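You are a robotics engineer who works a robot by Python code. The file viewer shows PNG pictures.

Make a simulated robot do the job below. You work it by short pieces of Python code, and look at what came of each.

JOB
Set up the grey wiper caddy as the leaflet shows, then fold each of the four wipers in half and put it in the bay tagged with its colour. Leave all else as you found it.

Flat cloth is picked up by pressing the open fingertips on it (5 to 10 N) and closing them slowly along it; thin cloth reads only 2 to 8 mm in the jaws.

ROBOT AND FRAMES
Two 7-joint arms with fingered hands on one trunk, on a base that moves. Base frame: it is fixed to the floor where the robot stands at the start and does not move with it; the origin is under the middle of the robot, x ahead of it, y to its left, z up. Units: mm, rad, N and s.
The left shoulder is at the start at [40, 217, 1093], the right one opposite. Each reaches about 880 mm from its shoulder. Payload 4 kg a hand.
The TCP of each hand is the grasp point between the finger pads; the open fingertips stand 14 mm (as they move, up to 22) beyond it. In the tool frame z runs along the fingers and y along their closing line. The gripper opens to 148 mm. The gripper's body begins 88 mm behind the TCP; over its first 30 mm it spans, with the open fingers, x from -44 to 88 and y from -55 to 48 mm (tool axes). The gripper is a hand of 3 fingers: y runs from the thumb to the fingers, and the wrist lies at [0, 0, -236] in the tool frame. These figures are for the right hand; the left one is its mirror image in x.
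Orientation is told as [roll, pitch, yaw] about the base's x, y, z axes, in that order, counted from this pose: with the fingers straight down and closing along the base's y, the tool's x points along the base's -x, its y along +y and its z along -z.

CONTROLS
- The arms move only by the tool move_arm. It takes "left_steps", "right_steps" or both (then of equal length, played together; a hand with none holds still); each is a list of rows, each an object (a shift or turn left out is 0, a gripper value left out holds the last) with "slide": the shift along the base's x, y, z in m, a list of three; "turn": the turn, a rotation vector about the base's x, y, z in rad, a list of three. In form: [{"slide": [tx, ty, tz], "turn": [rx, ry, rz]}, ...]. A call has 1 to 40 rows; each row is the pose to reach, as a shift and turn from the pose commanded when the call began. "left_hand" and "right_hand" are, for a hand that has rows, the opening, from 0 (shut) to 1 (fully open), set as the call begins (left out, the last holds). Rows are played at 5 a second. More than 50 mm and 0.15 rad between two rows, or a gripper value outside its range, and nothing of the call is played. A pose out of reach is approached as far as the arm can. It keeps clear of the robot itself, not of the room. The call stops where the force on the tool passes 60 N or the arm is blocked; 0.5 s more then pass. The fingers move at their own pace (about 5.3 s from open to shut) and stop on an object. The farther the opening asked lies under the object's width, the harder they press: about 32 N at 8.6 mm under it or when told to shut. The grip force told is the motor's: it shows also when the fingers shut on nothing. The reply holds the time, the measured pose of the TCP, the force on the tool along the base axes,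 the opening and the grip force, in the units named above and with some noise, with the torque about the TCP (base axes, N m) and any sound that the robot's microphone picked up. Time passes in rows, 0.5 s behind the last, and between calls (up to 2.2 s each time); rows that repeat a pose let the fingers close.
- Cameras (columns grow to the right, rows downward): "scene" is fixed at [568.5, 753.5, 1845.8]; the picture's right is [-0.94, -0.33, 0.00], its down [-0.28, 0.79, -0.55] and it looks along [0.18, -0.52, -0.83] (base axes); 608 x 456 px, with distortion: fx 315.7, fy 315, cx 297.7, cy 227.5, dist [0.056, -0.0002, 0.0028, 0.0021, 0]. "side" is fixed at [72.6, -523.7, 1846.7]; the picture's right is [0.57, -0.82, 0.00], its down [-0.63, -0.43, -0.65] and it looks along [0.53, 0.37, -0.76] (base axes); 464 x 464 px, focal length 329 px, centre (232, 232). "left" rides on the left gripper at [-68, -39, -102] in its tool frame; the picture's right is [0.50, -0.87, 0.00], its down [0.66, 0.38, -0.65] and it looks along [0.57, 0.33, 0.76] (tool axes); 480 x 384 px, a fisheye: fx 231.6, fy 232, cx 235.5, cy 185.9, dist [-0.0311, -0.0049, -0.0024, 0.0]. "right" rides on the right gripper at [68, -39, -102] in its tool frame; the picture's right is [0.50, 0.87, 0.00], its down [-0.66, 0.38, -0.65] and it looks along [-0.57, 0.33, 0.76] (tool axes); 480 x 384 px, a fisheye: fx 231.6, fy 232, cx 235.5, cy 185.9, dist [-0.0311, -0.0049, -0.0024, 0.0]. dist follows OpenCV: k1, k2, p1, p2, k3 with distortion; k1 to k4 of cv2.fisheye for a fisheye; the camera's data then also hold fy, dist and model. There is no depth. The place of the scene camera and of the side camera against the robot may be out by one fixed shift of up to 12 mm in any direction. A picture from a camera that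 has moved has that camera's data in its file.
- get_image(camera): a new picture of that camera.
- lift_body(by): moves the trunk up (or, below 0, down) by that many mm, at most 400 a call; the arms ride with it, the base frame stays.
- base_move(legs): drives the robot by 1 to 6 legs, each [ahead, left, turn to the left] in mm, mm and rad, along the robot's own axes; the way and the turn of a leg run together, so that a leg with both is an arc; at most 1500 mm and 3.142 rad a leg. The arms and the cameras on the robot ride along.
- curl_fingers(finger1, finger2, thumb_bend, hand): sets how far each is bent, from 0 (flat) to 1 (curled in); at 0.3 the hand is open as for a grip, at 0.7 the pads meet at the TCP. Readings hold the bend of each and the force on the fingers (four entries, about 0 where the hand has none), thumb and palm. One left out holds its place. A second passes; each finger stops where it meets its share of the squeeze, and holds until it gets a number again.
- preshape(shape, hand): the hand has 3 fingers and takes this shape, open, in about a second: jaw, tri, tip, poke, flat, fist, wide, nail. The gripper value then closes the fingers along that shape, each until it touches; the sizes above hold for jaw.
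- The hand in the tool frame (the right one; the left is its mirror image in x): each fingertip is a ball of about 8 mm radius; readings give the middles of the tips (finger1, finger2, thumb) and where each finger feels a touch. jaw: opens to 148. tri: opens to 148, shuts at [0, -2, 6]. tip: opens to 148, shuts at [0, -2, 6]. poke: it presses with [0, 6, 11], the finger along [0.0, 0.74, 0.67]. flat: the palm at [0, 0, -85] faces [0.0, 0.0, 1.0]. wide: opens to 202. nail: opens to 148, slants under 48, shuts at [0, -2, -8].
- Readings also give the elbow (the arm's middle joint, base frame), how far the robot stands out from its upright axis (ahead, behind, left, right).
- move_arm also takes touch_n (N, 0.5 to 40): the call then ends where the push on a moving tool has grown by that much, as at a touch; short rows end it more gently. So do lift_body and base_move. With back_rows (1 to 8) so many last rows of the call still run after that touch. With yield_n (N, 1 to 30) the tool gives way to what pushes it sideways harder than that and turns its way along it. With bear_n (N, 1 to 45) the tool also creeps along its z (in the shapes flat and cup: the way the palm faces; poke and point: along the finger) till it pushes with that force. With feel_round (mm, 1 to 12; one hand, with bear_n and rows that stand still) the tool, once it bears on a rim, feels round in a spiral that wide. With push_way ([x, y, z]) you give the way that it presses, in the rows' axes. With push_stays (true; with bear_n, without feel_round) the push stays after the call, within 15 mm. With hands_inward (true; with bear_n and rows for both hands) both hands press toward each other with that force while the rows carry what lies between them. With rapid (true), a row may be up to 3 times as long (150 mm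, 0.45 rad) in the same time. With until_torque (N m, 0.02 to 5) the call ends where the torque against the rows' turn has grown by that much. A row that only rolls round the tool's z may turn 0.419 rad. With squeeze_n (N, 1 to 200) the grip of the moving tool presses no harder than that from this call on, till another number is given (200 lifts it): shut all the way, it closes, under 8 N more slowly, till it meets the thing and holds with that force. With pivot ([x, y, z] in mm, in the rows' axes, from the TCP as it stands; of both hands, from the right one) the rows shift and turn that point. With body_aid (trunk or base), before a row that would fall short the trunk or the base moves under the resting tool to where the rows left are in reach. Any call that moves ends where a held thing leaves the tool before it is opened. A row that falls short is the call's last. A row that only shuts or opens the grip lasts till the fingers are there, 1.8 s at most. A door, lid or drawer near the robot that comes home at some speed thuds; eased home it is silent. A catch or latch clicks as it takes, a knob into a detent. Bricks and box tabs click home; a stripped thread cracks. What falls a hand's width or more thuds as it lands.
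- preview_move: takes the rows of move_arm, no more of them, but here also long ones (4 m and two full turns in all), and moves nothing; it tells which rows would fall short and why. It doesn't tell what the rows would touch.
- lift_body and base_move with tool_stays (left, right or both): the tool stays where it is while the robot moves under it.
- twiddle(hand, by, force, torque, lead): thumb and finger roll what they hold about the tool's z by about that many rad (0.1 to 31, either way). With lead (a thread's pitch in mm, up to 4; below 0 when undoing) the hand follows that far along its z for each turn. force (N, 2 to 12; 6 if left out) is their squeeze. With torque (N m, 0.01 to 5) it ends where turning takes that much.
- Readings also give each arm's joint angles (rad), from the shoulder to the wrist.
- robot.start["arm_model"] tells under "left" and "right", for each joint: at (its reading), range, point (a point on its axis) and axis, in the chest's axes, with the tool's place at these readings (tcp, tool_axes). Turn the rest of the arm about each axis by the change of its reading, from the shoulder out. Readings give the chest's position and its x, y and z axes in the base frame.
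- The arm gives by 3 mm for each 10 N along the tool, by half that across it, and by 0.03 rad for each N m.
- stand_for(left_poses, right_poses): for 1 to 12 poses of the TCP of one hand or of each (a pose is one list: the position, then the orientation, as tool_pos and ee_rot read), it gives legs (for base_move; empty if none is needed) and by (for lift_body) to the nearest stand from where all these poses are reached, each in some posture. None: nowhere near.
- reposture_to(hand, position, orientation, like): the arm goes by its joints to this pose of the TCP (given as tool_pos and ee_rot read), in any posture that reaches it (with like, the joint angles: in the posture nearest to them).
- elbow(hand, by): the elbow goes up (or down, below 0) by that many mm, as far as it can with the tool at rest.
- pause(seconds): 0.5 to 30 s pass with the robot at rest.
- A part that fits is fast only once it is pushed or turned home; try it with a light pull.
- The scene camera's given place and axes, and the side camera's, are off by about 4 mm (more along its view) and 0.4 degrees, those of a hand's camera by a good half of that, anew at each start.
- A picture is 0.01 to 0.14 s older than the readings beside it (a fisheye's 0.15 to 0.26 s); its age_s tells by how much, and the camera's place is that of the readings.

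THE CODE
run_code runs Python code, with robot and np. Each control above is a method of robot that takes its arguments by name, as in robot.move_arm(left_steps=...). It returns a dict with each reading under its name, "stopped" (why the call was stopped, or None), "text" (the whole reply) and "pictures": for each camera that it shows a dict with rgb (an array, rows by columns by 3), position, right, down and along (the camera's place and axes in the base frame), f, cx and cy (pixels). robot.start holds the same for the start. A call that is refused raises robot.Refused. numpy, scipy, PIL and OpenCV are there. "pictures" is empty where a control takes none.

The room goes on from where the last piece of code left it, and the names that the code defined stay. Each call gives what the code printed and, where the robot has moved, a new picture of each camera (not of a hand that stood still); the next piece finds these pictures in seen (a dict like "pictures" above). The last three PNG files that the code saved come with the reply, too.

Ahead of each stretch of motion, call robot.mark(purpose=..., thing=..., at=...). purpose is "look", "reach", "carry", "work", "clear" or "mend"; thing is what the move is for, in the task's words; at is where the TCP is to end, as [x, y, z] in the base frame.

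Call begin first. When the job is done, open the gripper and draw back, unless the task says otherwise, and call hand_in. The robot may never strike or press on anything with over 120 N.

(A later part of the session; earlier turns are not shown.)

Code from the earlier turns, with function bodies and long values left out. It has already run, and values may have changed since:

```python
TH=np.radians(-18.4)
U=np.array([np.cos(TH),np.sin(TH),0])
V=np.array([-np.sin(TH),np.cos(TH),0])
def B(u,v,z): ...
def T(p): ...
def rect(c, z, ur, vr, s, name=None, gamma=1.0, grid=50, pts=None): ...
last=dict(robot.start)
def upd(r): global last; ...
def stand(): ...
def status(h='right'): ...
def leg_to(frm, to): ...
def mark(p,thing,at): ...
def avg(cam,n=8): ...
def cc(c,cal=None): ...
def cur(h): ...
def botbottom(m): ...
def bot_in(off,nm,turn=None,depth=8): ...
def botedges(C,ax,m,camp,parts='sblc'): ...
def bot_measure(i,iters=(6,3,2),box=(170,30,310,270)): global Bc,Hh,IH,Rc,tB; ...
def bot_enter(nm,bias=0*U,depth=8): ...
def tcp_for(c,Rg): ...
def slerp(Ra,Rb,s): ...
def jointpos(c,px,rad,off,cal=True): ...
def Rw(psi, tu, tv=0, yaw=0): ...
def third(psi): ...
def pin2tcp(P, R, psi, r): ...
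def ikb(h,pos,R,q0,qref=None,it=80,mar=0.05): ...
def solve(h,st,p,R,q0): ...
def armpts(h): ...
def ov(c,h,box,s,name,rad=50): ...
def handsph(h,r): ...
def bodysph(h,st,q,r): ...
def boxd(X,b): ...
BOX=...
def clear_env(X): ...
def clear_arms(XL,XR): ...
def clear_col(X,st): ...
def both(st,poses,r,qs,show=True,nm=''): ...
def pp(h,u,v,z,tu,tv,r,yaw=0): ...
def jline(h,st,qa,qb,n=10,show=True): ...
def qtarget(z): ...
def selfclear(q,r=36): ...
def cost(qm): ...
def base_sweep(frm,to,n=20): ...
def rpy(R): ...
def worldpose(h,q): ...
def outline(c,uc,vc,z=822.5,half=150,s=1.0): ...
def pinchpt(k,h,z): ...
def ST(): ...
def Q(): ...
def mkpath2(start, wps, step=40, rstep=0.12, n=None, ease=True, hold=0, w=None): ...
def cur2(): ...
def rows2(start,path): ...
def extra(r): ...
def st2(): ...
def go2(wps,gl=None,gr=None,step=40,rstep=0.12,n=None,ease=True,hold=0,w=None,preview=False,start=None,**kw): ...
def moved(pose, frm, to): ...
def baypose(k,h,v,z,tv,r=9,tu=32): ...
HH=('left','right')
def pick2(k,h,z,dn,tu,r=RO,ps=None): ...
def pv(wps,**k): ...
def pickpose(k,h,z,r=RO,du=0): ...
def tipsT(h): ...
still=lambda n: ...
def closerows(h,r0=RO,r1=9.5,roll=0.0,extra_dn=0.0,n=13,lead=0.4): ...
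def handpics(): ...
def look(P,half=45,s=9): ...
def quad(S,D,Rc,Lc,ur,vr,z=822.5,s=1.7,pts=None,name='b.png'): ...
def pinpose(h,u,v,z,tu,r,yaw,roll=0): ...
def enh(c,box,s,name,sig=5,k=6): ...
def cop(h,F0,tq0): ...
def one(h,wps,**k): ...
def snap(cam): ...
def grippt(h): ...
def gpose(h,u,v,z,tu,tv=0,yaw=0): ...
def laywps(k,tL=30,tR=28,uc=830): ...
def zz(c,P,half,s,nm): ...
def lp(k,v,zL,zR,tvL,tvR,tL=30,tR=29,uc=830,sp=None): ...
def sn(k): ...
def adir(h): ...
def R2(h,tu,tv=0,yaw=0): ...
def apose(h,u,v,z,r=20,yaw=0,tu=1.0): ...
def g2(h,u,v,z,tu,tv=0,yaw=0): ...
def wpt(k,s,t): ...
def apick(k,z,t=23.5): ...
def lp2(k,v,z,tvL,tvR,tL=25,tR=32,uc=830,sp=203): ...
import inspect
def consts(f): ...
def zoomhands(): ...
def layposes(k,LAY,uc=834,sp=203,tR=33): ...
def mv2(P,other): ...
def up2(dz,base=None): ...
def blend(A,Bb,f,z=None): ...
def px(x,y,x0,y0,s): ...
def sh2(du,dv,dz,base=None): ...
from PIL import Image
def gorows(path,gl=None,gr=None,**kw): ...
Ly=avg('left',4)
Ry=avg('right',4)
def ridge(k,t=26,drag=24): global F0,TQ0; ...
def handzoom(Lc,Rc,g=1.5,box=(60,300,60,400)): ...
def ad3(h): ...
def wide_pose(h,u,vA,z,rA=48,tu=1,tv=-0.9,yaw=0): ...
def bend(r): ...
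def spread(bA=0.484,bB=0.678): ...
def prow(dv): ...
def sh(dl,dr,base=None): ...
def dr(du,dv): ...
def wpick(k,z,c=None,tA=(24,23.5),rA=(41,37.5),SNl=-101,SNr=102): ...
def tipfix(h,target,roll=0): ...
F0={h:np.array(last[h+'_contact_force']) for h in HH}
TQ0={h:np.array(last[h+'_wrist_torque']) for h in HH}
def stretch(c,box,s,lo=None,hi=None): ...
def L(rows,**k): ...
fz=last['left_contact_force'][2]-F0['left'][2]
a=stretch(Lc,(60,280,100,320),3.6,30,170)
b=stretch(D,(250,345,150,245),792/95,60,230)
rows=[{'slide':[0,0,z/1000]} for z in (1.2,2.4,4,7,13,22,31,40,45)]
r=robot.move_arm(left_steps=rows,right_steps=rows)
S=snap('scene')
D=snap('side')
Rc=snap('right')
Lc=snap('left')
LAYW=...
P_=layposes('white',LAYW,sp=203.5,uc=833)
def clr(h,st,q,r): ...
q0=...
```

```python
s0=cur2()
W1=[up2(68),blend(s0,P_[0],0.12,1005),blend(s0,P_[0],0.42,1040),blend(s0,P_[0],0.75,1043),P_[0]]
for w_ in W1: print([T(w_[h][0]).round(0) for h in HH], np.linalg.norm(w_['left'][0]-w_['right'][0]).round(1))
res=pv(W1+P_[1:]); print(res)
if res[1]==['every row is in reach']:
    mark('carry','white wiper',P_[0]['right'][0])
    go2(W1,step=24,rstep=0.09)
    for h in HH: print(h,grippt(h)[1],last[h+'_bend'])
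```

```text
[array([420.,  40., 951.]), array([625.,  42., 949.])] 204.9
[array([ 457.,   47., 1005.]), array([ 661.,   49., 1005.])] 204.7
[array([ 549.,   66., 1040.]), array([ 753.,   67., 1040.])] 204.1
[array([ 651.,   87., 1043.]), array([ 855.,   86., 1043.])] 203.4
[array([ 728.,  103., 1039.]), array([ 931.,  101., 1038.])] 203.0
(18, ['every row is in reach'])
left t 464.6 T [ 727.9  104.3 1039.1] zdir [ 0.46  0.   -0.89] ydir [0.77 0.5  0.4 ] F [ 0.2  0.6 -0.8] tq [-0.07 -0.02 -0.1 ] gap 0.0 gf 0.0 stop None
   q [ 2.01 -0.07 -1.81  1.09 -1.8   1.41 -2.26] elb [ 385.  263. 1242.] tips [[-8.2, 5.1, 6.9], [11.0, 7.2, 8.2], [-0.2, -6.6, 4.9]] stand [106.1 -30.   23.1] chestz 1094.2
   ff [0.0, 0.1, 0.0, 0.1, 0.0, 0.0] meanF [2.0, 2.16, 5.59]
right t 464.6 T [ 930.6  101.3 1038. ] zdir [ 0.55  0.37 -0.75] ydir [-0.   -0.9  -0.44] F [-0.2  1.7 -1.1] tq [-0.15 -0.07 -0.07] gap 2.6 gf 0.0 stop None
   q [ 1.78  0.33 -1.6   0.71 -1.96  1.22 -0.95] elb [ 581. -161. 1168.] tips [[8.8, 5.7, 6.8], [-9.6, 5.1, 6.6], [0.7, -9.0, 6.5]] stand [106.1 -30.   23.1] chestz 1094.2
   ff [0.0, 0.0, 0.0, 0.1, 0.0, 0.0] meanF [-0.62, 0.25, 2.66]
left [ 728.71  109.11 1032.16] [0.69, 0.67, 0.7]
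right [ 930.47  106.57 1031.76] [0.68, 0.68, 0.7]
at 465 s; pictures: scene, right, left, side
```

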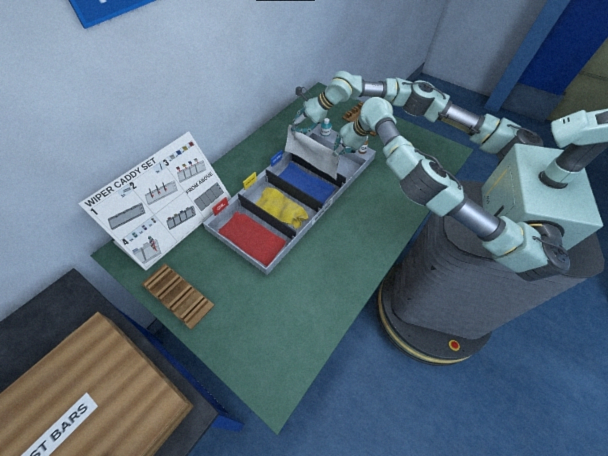

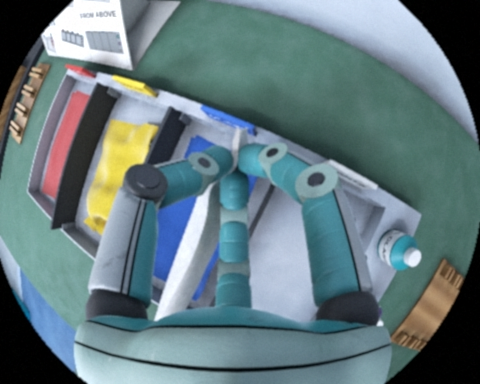

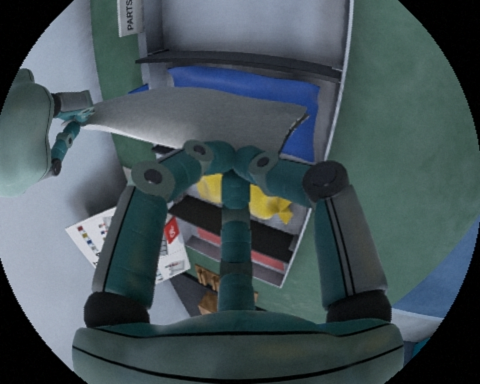

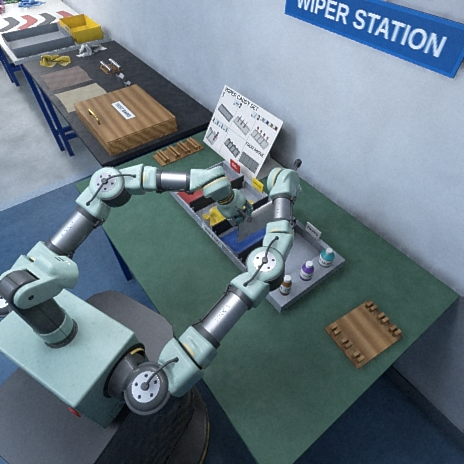

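```python
mark('carry','white wiper (lay it in the white bay)',P_[-1]['right'][0])
go2(P_[1:],step=15,rstep=0.06)
for h in HH: print(h,grippt(h)[1],last[h+'_bend'])
```

```text
left t 470.4 T [729.1 -49.7 868.4] zdir [ 0.38 -0.26 -0.89] ydir [0.8  0.57 0.18] F [ 0.6  0.6 -1.3] tq [-0.13  0.05 -0.11] gap 0.0 gf 0.0 stop None
   q [ 1.64 -0.29 -1.77  0.95 -1.83  1.13 -2.  ] elb [ 424.  194. 1113.] tips [[-8.2, 5.1, 6.9], [11.0, 7.2, 8.2], [-0.2, -6.6, 4.9]] stand [106.1 -30.   23.1] chestz 1094.2
   ff [0.0, 0.1, 0.0, 0.1, 0.0, 0.0] meanF [2.0, 2.16, 5.59]
right t 470.4 T [931.2 -51.3 868.5] zdir [ 0.55 -0.   -0.84] ydir [ 0. -1.  0.] F [-1.3  0.7 -2. ] tq [-0.08 -0.28  0.  ] gap 2.2 gf 0.1 stop None
   q [ 1.66  0.54 -1.87  1.01 -2.2   1.22 -0.89] elb [ 592. -238. 1114.] tips [[8.8, 5.7, 6.8], [-9.6, 5.1, 6.6], [0.7, -9.0, 6.5]] stand [106.1 -30.   23.1] chestz 1094.2
   ff [0.0, 0.1, 0.0, 0.1, 0.0, 0.0] meanF [-0.62, 0.25, 2.66]
left [729.32 -46.95 860.36] [0.69, 0.67, 0.7]
right [931.09 -49.41 860.61] [0.68, 0.68, 0.7]
at 470 s; pictures: scene, right, left, side
```

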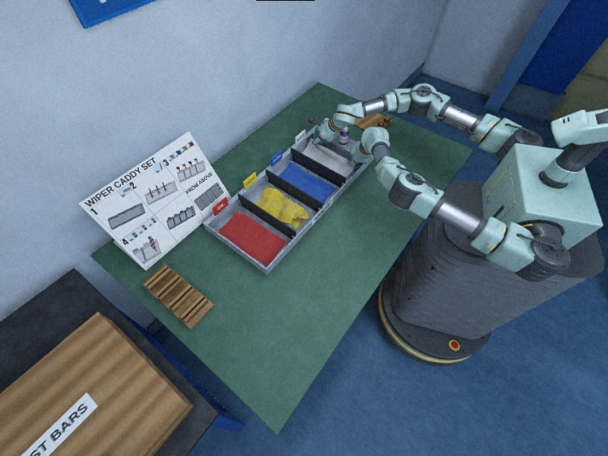

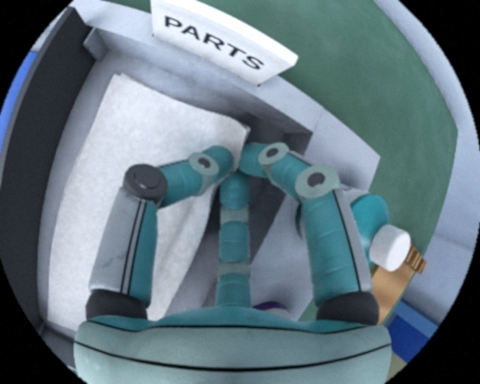

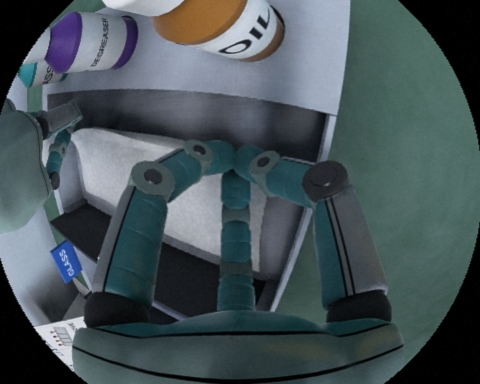

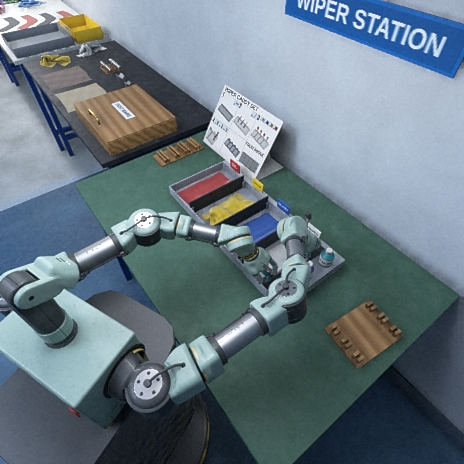

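```python
s0=cur2()
mark('clear','white wiper',sh2(-10,26,95)['right'][0])
r=gorows([sh2(0,0,0),sh2(0,0.5,1),sh2(0,2,4),sh2(0,6,16),sh2(0,11,36),sh2(-3,16,60),sh2(-7,22,82),sh2(-10,26,95)],gl=17/148,gr=17/148)
S=avg('scene',6); D=avg('side',6); Rc=avg('right',4); Lc=avg('left',4)
quad(S,D,Rc,Lc,(660,1010),(-170,590),z=827,s=1.0)
```

```text
left t 472.4 T [718.8 -24.4 963.7] zdir [ 0.38 -0.26 -0.89] ydir [0.8  0.57 0.18] F [ 0.4  1.1 -1.2] tq [-0.2   0.05 -0.16] gap 17.4 gf 0.0 stop None
   q [ 1.81 -0.21 -1.71  1.04 -1.75  1.26 -2.05] elb [ 413.  221. 1176.] tips [[-14.3, 7.5, 6.1], [14.6, 8.1, 5.2], [-0.3, -16.6, 6.6]] stand [106.1 -30.   23.1] chestz 1094.1
   ff [0.1, 0.0, 0.1, 0.0, 0.0, 0.0] meanF [2.0, 2.16, 5.59]
right t 472.4 T [921.  -24.6 963.5] zdir [ 0.55 -0.   -0.84] ydir [ 0. -1.  0.] F [-0.3 -0.1 -1.4] tq [ 0.04 -0.15  0.06] gap 18.1 gf 0.0 stop None
   q [ 1.82  0.49 -1.89  1.   -2.15  1.39 -0.98] elb [ 585. -221. 1169.] tips [[15.2, 8.1, 4.7], [-13.8, 8.0, 6.7], [-0.1, -16.8, 6.1]] stand [106.1 -30.   23.1] chestz 1094.1
   ff [0.0, 0.0, 0.0, 0.0, 0.0, 0.0] meanF [-0.62, 0.25, 2.66]
at 472 s; pictures: scene, right, left, side, b.png
```

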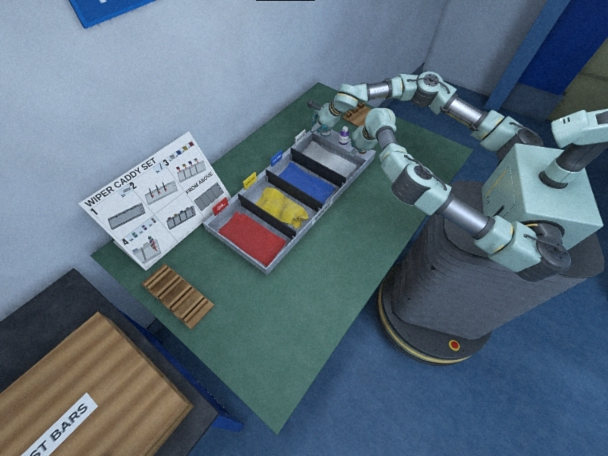

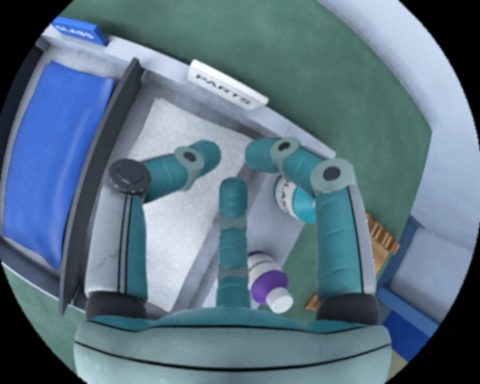

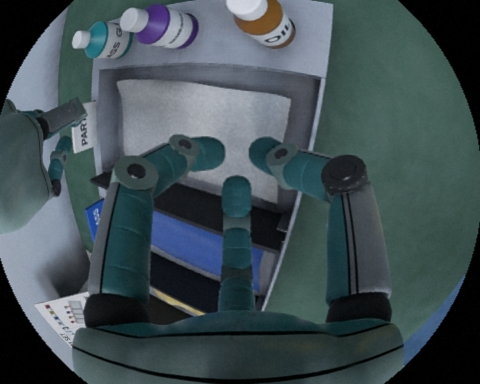

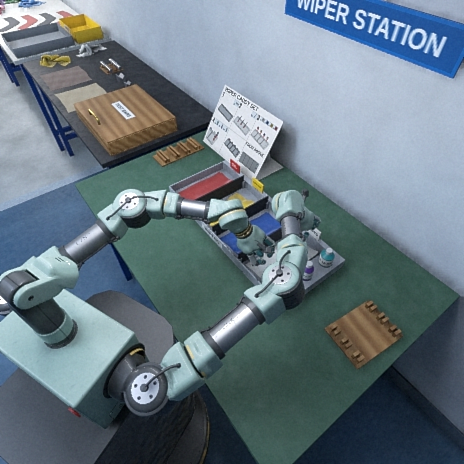

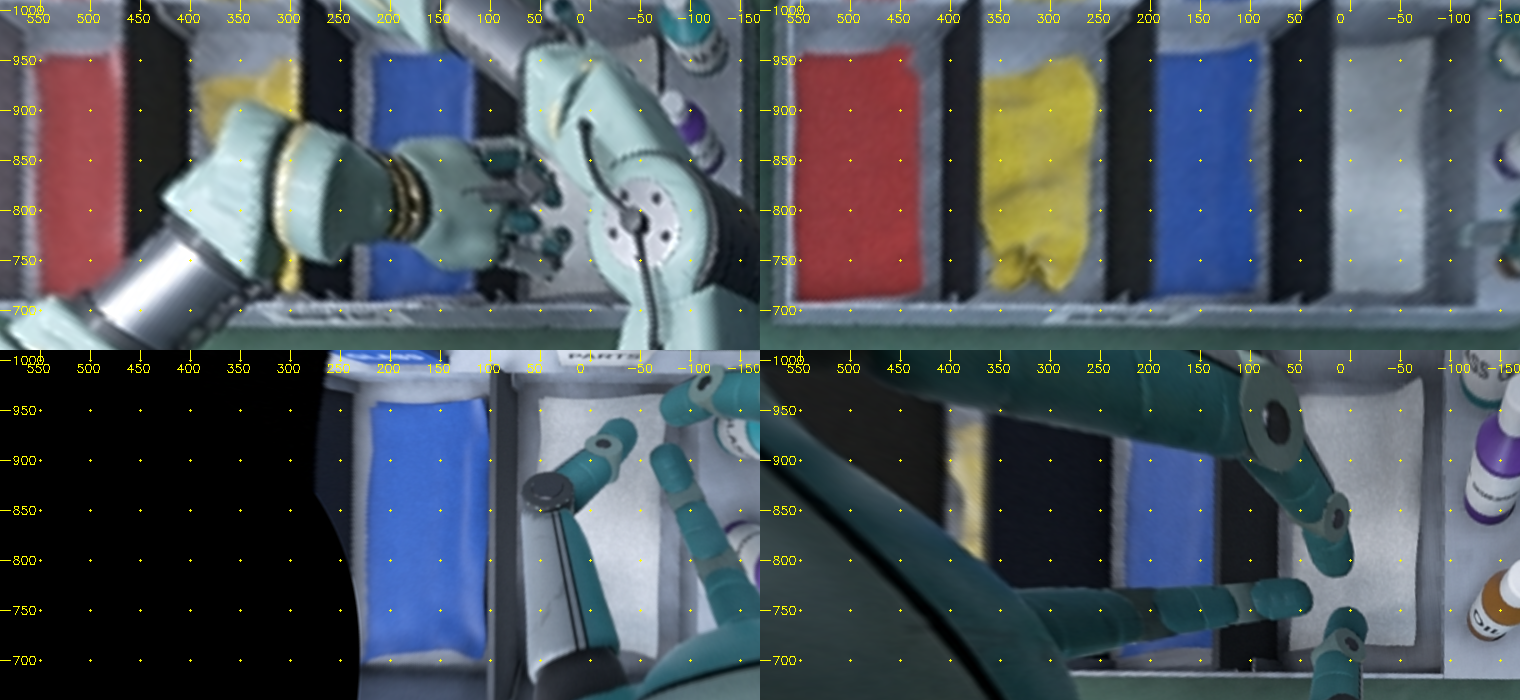

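```python
def yrect(c,g=1.0,z=828): 
    im=rect(cc(c),z,(685,985),(235,415),3.0,gamma=g)
    return np.array(im)
ims=[yrect(c) for c in (S,D,Ly,Ry)]
print([i.shape for i in ims])
Image.fromarray(np.hstack(ims[:3])).save('b.png')
a=np.clip(np.array(Ly.get('fl',Ly['rgb']),float)[0:90,110:310]*1.4,0,255).astype(np.uint8)
b=np.clip(np.array(S.get('fl',S['rgb']),float)[178:238,245:325]*1.2,0,255).astype(np.uint8)
A_=Image.fromarray(a).resize((1400,630),Image.LANCZOS); B_=Image.fromarray(b).resize((840,630),Image.LANCZOS)
Image.fromarray(np.vstack([np.array(A_),np.pad(np.array(B_),((0,0),(0,560),(0,0)))])).save('h.png')
```

```text
[(900, 540, 3), (900, 540, 3), (900, 540, 3), (900, 540, 3)]
at 472 s; pictures: b.png, h.png
```

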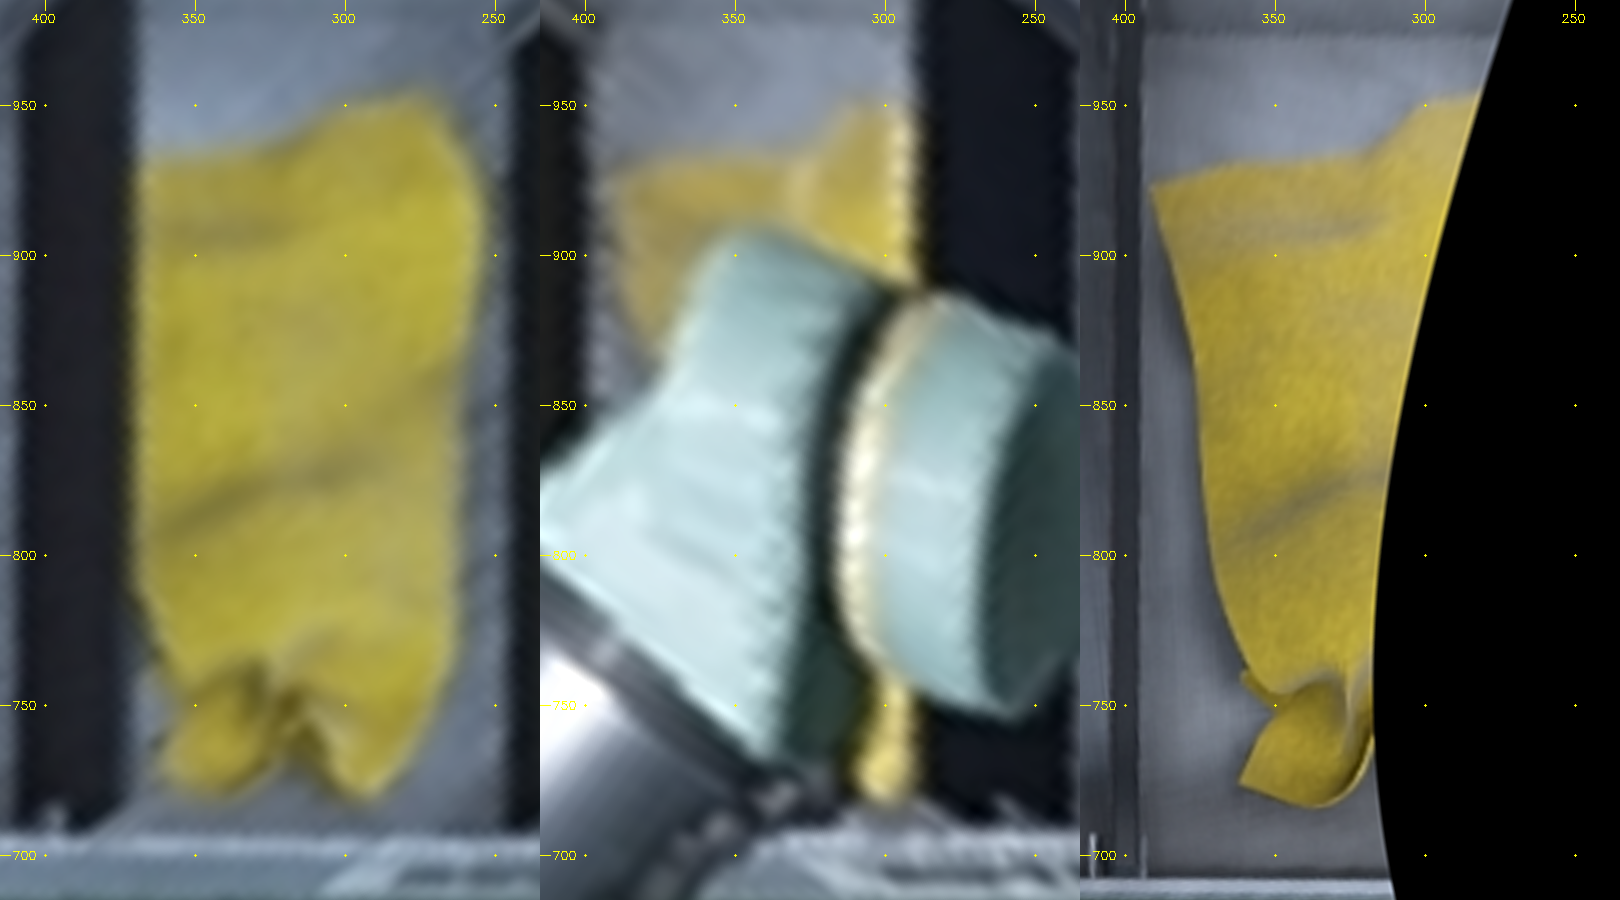

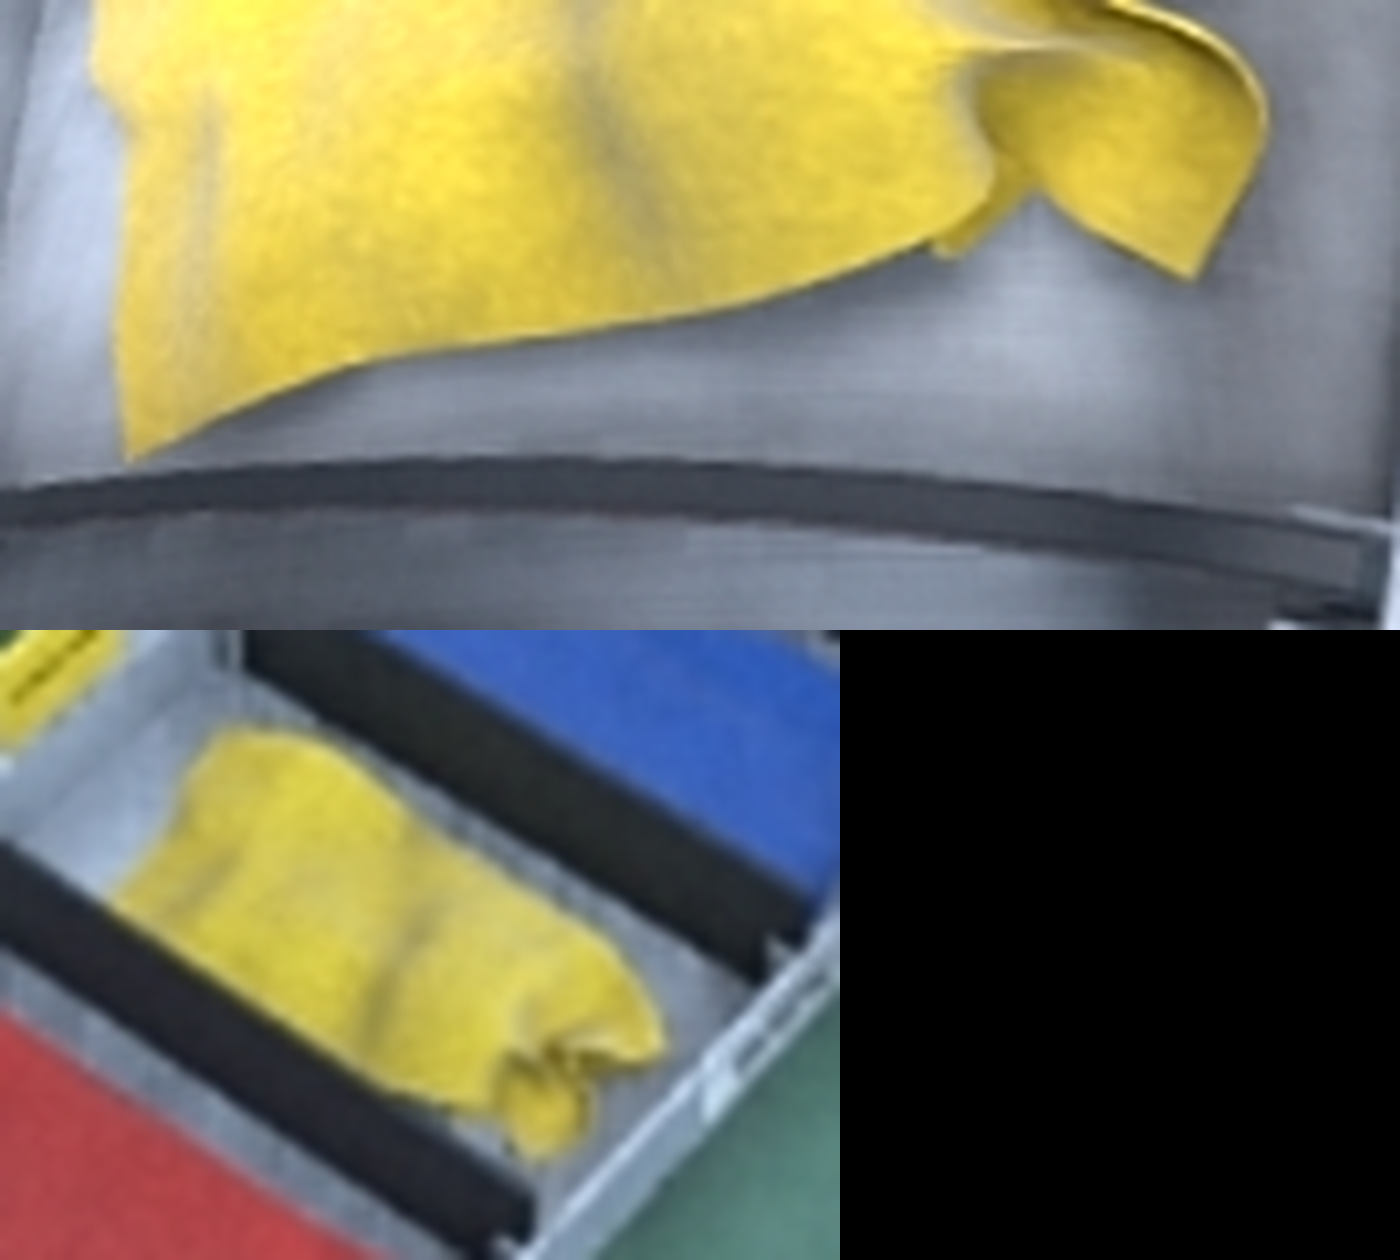

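```python
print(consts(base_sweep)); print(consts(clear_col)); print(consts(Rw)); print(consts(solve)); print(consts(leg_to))
print(np.degrees(TH))
print(base_sweep(stand(),(103,200,23)), base_sweep(stand(),(103,200,8)), base_sweep(stand(),(103,200,0)))
for h in HH: print(h,[np.round(j['range'],2) for j in robot.start['arm_model'][h]['joints']] if 'joints' in robot.start['arm_model'][h] else robot.start['arm_model'][h].keys())
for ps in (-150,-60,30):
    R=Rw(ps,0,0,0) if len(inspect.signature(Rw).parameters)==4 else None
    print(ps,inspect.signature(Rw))
```

```text
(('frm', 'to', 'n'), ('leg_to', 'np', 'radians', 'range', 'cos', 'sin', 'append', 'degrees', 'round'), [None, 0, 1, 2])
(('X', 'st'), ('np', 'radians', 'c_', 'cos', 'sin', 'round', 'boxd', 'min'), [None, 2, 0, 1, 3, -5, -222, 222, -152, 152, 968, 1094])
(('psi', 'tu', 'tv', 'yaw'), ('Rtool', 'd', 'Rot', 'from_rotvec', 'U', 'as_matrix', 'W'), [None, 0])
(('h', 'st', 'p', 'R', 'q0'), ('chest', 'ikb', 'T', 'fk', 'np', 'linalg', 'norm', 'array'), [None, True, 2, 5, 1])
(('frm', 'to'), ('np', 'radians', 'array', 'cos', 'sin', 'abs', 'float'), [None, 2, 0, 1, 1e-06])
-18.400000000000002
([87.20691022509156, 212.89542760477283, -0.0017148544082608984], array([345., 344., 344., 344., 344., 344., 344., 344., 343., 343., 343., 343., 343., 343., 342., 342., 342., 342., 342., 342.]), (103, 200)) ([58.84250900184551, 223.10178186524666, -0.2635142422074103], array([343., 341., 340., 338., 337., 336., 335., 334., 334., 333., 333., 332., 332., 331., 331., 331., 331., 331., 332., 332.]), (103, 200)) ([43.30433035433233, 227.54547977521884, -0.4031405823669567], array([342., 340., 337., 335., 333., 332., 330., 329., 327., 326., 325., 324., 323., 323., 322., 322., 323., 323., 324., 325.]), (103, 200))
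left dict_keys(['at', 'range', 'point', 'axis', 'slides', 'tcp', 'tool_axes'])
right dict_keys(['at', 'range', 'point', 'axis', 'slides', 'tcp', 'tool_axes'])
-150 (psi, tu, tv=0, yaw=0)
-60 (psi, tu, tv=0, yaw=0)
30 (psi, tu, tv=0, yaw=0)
at 472 s; pictures: none, as the robot has not moved
```

```python
for h in HH: print(h,np.round(robot.start['arm_model'][h]['range'],2).tolist())
def dirs(h,R):
    out=[]
    sx=-1 if h=='left' else 1
    for a in ((sx*0.866,0.5,0),(-sx*0.866,0.5,0),(0,-1,0),(sx*0.867,-0.497,0)):
        w=R@np.array(a); out.append((round(float(w@U),2),round(float(w@V),2)))
    return out
for ps in (-150,-60,30,90): print(ps,dirs('left',Rw(ps,0)))
for ps in (180,90,-90,120,150): print('R',ps,dirs('right',Rw(ps,0)))
def gp(u,v,z,ps,tu,tv=0):
    R=Rw(ps,tu,tv); return (B(u,v,z)-R@np.array([0,0,6.1]),R)
qL=np.array(last['left_joint angles']); qR=np.array(last['right_joint angles'])
for hd,uc in ((0,118),(8,111),(14,107),(23,103)):
  for vc in (130,190,250):
    for ps in (-150,-60):
        st=(uc,vc,hd,1094.)
        q,e,sw,P=solve('left',st,*gp(738,340,833,ps,3),qL)
        X,_=bodysph('left',st,q,14)
        print(hd,vc,ps,'e %.0f sw %.0f'%(e,sw),q.round(2),clear_env(X),clear_col(X,st))
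```

```text
left [[-1.15, 2.97], [-0.4, 2.57], [-2.57, 2.57], [0.03, 2.51], [-2.86, 2.86], [-2.86, 2.86], [-3.0, 3.0]]
right [[-1.15, 2.97], [-0.4, 2.57], [-2.57, 2.57], [0.03, 2.51], [-2.86, 2.86], [-2.86, 2.86], [-3.0, 3.0]]
-150 [(-0.5, -0.87), (1.0, -0.0), (-0.5, 0.87), (-1.0, -0.0)]
-60 [(0.87, -0.5), (0.0, 1.0), (-0.87, -0.5), (0.0, -1.0)]
30 [(0.5, 0.87), (-1.0, 0.0), (0.5, -0.87), (1.0, 0.0)]
90 [(-0.5, 0.87), (-0.5, -0.87), (1.0, -0.0), (0.5, 0.87)]
R 180 [(0.87, -0.5), (-0.87, -0.5), (0.0, 1.0), (0.87, 0.5)]
R 90 [(-0.5, -0.87), (-0.5, 0.87), (1.0, -0.0), (0.5, -0.87)]
R -90 [(0.5, 0.87), (0.5, -0.87), (-1.0, -0.0), (-0.5, 0.87)]
R 120 [(-0.0, -1.0), (-0.87, 0.5), (0.87, 0.5), (0.86, -0.5)]
R 150 [(0.5, -0.87), (-1.0, -0.0), (0.5, 0.87), (1.0, -0.0)]
0 130 -150 e 149 sw 464 [ 2.02  0.39 -2.52  1.75 -1.85  0.81 -2.95] ('front', np.float64(-3.0)) 221.2
0 130 -60 e 0 sw 572 [ 1.75  0.44 -2.04  1.16 -1.72  1.48 -2.39] ('front', np.float64(-1.8)) 288.6
0 190 -150 e 136 sw 475 [ 2.02  0.26 -2.52  1.7  -1.72  0.78 -2.95] ('front', np.float64(-6.1)) 222.5
0 190 -60 e 0 sw 576 [ 1.74  0.32 -2.02  1.14 -1.72  1.49 -2.31] ('front', np.float64(-1.9)) 275.0
0 250 -150 e 712 sw 512 [ 1.84  0.82 -1.57  1.52 -2.51  1.66 -2.95] ('left', np.float64(173.6)) 347.4
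0 250 -60 e 0 sw 587 [ 1.72  0.2  -2.    1.06 -1.71  1.51 -2.26] ('front', np.float64(-1.8)) 264.1
8 130 -150 e 168 sw 484 [ 2.    0.2  -2.52  1.65 -1.79  0.72 -2.95] ('front', np.float64(-1.1)) 235.9
8 130 -60 e 0 sw 610 [ 1.69  0.18 -2.01  0.87 -1.68  1.54 -2.59] ('front', np.float64(-1.9)) 269.8
8 190 -150 e 632 sw 499 [ 2.17  0.67 -1.93  1.58 -1.97  1.09 -2.95] ('div2', np.float64(226.9)) 351.9
8 190 -60 e 0 sw 614 [ 1.68  0.07 -2.    0.83 -1.68  1.56 -2.52] ('front', np.float64(-1.8)) 260.9
8 250 -150 e 437 sw 516 [ 2.26  0.27 -2.52  1.5  -1.32  0.68 -2.95] ('div2', np.float64(98.5)) 311.8
8 250 -60 e 0 sw 624 [ 1.66 -0.07 -1.99  0.72 -1.68  1.58 -2.49] ('front', np.float64(-1.9)) 253.6
14 130 -150 e 184 sw 497 [ 1.99  0.07 -2.52  1.59 -1.75  0.66 -2.95] ('front', np.float64(-7.9)) 235.0
14 130 -60 e 0 sw 637 [ 1.63 -0.06 -2.01  0.52 -1.66  1.63 -2.82] ('front', np.float64(-1.9)) 256.4
14 190 -150 e 661 sw 514 [ 2.08  0.64 -1.99  1.5  -2.08  1.18 -2.95] ('left', np.float64(176.0)) 348.3
14 190 -60 e 0 sw 641 [ 1.62 -0.18 -2.01  0.44 -1.66  1.66 -2.78] ('front', np.float64(-1.8)) 245.9
14 250 -150 e 729 sw 533 [ 2.51  0.06 -2.4   1.4  -0.91  0.25 -2.95] ('div2', np.float64(298.7)) 370.3
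14 250 -60 e 5 sw 646 [ 1.54 -0.35 -1.64  0.22 -2.09  1.78 -2.84] ('front', np.float64(-4.7)) 218.7
23 130 -150 e 822 sw 526 [ 2.54  0.23 -2.35  1.44 -1.16  0.28 -2.95] ('div2', np.float64(347.0)) 402.3
23 130 -60 e 33 sw 645 [ 1.59 -0.31 -2.08  0.28 -1.57  1.63 -2.95] ('front', np.float64(-10.0)) 231.3
23 190 -150 e 726 sw 532 [ 2.04  0.48 -1.92  1.41 -2.15  1.2  -2.95] ('left', np.float64(201.6)) 335.4
23 190 -60 e 39 sw 644 [ 1.46 -0.35 -1.12  0.35 -2.67  1.85 -2.95] ('front', np.float64(-10.0)) 207.7
23 250 -150 e 657 sw 562 [ 1.96  0.27 -1.79  1.23 -1.97  1.12 -2.95] ('left', np.float64(189.2)) 317.6
23 250 -60 e 84 sw 623 [ 1.82 -0.35 -2.52  0.73 -0.87  1.19 -2.62] ('div2', np.float64(-10.0)) 241.6
at 472 s; pictures: none, as the robot has not moved
```

```python
for hd,uc,vc in ((8,110,200),(8,110,230),(5,113,220)):
    for ps in (-30,30,90):
        st=(uc,vc,hd,1094.)
        q=qL.copy()
        for p_ in np.linspace(-60,ps,5): q,e,sw,P=solve('left',st,*gp(738,340,833,p_,1),q)
        print(hd,vc,ps,'e %.0f sw %.0f'%(e,sw),q.round(2),clr('left',st,q,14))
print('phase 2')
for hd,uc,vc in ((23,103,330),(23,103,380),(28,101,380),(33,100,400)):
    st=(uc,vc,hd,1094.)
    q0={'left':qL.copy(),'right':qR.copy()}
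    for ps in (180,150,120):
        poses={'left':gp(640,345,900,-30,20),'right':gp(843,358,831,ps,4)}
        q0=both(st,poses,14,q0,show=(ps==120),nm=str((hd,vc)))
```

```text
8 200 -30 e 0 sw 625 [ 1.66  0.01 -2.    0.71 -1.67  1.62 -2.08] {'front': 13.7, 'div2': 10.9, 'ribF2': 14.0}
8 200 30 e 0 sw 625 [ 1.66  0.01 -1.98  0.71 -1.69  1.63 -1.03] {'front': -5.8, 'div2': 10.9}
8 200 90 e 0 sw 625 [ 1.65  0.01 -1.96  0.71 -1.72  1.65  0.01] {'front': 13.7, 'div2': 10.9, 'ribF2': 14.0}
8 230 -30 e 0 sw 629 [ 1.65 -0.06 -2.    0.65 -1.67  1.64 -2.07] {'front': 13.7, 'div2': 10.9, 'ribF2': 14.0}
8 230 30 e 0 sw 629 [ 1.65 -0.06 -1.98  0.65 -1.69  1.65 -1.02] {'front': -5.8, 'div2': 10.9}
8 230 90 e 0 sw 629 [ 1.64 -0.06 -1.96  0.65 -1.72  1.66  0.02] {'front': 13.7, 'div2': 10.9, 'ribF2': 14.0}
5 220 -30 e 0 sw 613 [ 1.68  0.08 -1.99  0.84 -1.68  1.59 -1.96] {'front': 13.7, 'div2': 10.9, 'ribF2': 14.0}
5 220 30 e 0 sw 613 [ 1.67  0.08 -1.97  0.84 -1.71  1.61 -0.91] {'front': -5.8, 'div2': 10.9}
5 220 90 e 0 sw 613 [ 1.66  0.08 -1.94  0.84 -1.75  1.63  0.13] {'front': 13.7, 'div2': 10.9, 'ribF2': 14.0}
phase 2
   (23, 330) left e 0 sw 546 [ 1.86 -0.24 -1.86  1.33 -1.91  1.37 -1.29] elb [ 404.  570. 1189.] ('front', np.float64(41.8)) col 203.0
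   (23, 330) right e 0 sw 643 [ 1.58  0.22 -1.86  0.38 -1.85  1.7  -0.49] elb [ 574.  239. 1091.] ('div2', np.float64(10.3)) col 279.1
     arms (np.float64(7.4), 33, 41)
   (23, 380) left e 0 sw 566 [ 1.78 -0.35 -1.74  1.21 -2.07  1.52 -1.35] elb [ 411.  581. 1160.] ('front', np.float64(41.8)) col 194.0
   (23, 380) right e 0 sw 628 [ 1.61  0.42 -1.85  0.66 -1.88  1.66 -0.39] elb [ 585.  219. 1101.] ('div2', np.float64(10.3)) col 298.7
     arms (np.float64(25.3), 33, 41)
   (28, 380) left e 118 sw 576 [ 1.69 -0.35 -1.65  1.14 -2.15  1.61 -1.32] elb [ 394.  608. 1135.] ('div2', np.float64(21.8)) col 202.0
   (28, 380) right e 0 sw 612 [ 1.63  0.59 -1.84  0.84 -1.91  1.64 -0.29] elb [ 599.  198. 1106.] ('div2', np.float64(10.3)) col 318.3
     arms (np.float64(64.2), 34, 37)
   (33, 400) left e 362 sw 564 [ 2.18 -0.35 -2.14  1.22 -1.39  0.85 -0.82] elb [ 329.  631. 1274.] ('div2', np.float64(106.5)) col 253.6
   (33, 400) right e 0 sw 592 [ 1.65  0.8  -1.86  1.02 -1.94  1.63 -0.23] elb [ 609.  186. 1111.] ('div2', np.float64(10.3)) col 344.2
     arms (np.float64(103.0), 34, 40)
at 472 s; pictures: none, as the robot has not moved
```

```python
stY=(109,215,8)
print(base_sweep(stand(),stY)[1].max())
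tgt=gp(738,340,897,-30,1)
mark('mend','yellow wiper (take it out to fold it again)',tgt[0])
r=robot.base_move(legs=[leg_to(stand(),stY)]); upd(r); extra(r); st2()
p0,R0_=cur('left')
def bl1(A,Bb,f,z=None): return blend({'x':A},{'x':Bb},f,z)['x']
wl=[bl1((p0,R0_),tgt,0.5,972),bl1((p0,R0_),tgt,0.88,945),tgt]
rows=one('left',wl,step=36,rstep=0.1)
print(type(rows),len(rows))
if isinstance(rows,dict): a=rows
else: a={'left_steps':rows}
t=robot.preview_move(**a)['text']; print(t[:300])
```

```text
343.0
left t 474.7 T [703.4  64.8 964.1] zdir [ 0.3  -0.35 -0.89] ydir [0.92 0.34 0.18] F [ 0.1 -0.1 -0.9] tq [-0.01  0.02 -0.07] gap 17.4 gf 0.0 stop None
   q [ 1.82 -0.2  -1.71  1.04 -1.75  1.26 -2.05] elb [ 472.  381. 1177.] tips [[-14.3, 7.5, 6.1], [14.6, 8.1, 5.2], [-0.3, -16.6, 6.6]] stand [108.3 216.3   7.7] chestz 1094.2
   ff [0.1, 0.0, 0.0, 0.0, 0.0, 0.1] meanF [2.0, 2.16, 5.59]
right t 474.7 T [898.   11.4 963.4] zdir [ 0.53 -0.15 -0.84] ydir [-0.26 -0.97  0.  ] F [-0.9  0.3 -2.6] tq [-0.08 -0.35  0.04] gap 18.1 gf 0.0 stop None
   q [ 1.82  0.48 -1.89  1.   -2.15  1.39 -0.98] elb [ 522.  -91. 1169.] tips [[15.2, 8.1, 4.7], [-13.8, 8.0, 6.7], [-0.1, -16.8, 6.1]] stand [108.3 216.3   7.7] chestz 1094.2
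   ff [0.0, 0.0, 0.0, 0.1, 0.0, 0.0] meanF [-0.62, 0.25, 2.66]
<class 'dict'> 1
every row is in reach
left fingertips at the last pose, as now bent (base frame): [[823.0, 85.0, 896.0], [805.0, 106.0, 895.0], [796.0, 79.0, 895.0]]
at 475 s; pictures: scene, right, left, side
```

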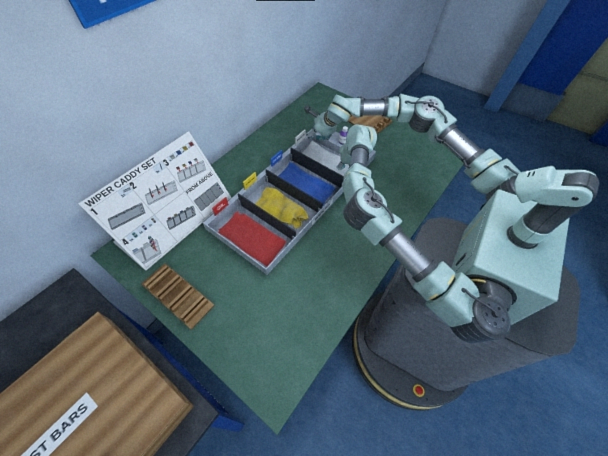

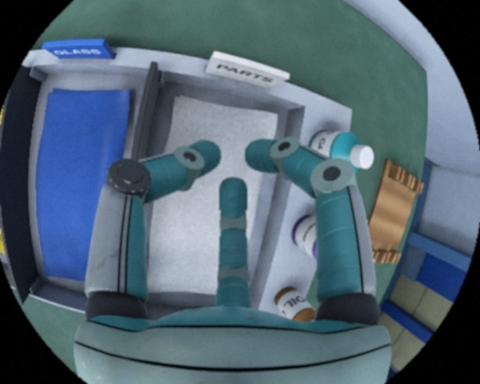

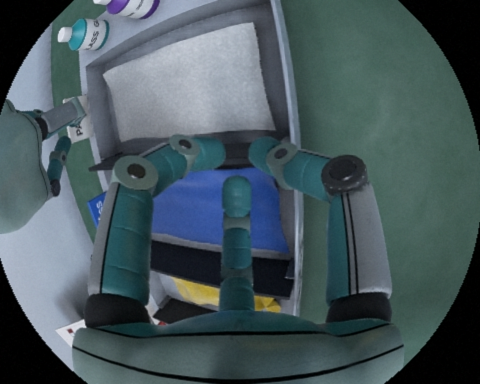

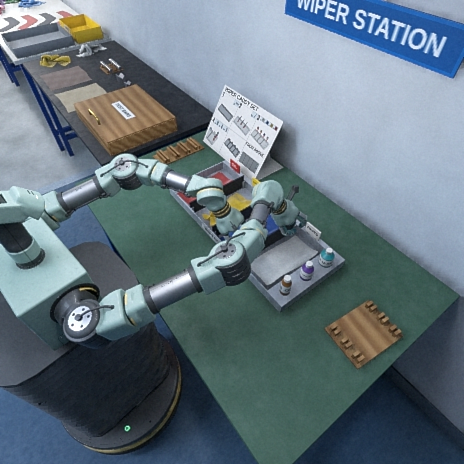

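```python
r=robot.move_arm(**a,left_hand=34/148); upd(r); extra(r); status('left'); print(tipsT('left'))
Lc=avg('left',6); S=avg('scene',3); D=avg('side',3)
Image.fromarray(np.clip(np.array(Lc.get('fl',Lc['rgb']),float)[0:330,40:400]*1.35,0,255).astype(np.uint8)).resize((1260,1155),Image.LANCZOS).save('h.png')
Image.fromarray(np.hstack([yrect(c) for c in (Lc,S,D)])).save('b.png')
Lc1=Lc
```

```text
left t 477.6 T [738.7 338.5 903.2] zdir [ 0.02 -0.   -1.  ] ydir [0.5  0.86 0.01] F [ 0.5 -0.9 -0.1] tq [0.16 0.09 0.  ] gap 34.0 gf 0.1 stop None
   q [ 1.79  0.02 -1.98  0.79 -1.67  1.72 -2.06] elb [ 479.  465. 1163.] tips [[-21.7, 11.2, 6.5], [20.6, 11.8, 6.1], [-0.3, -24.9, 6.0]] stand [108.3 216.2   7.6] chestz 1094.2
[[763.2 337.3 897.1]
 [726.9 359.1 896.8]
 [726.5 316.9 896.9]]
at 478 s; pictures: scene, left, side, h.png, b.png
```

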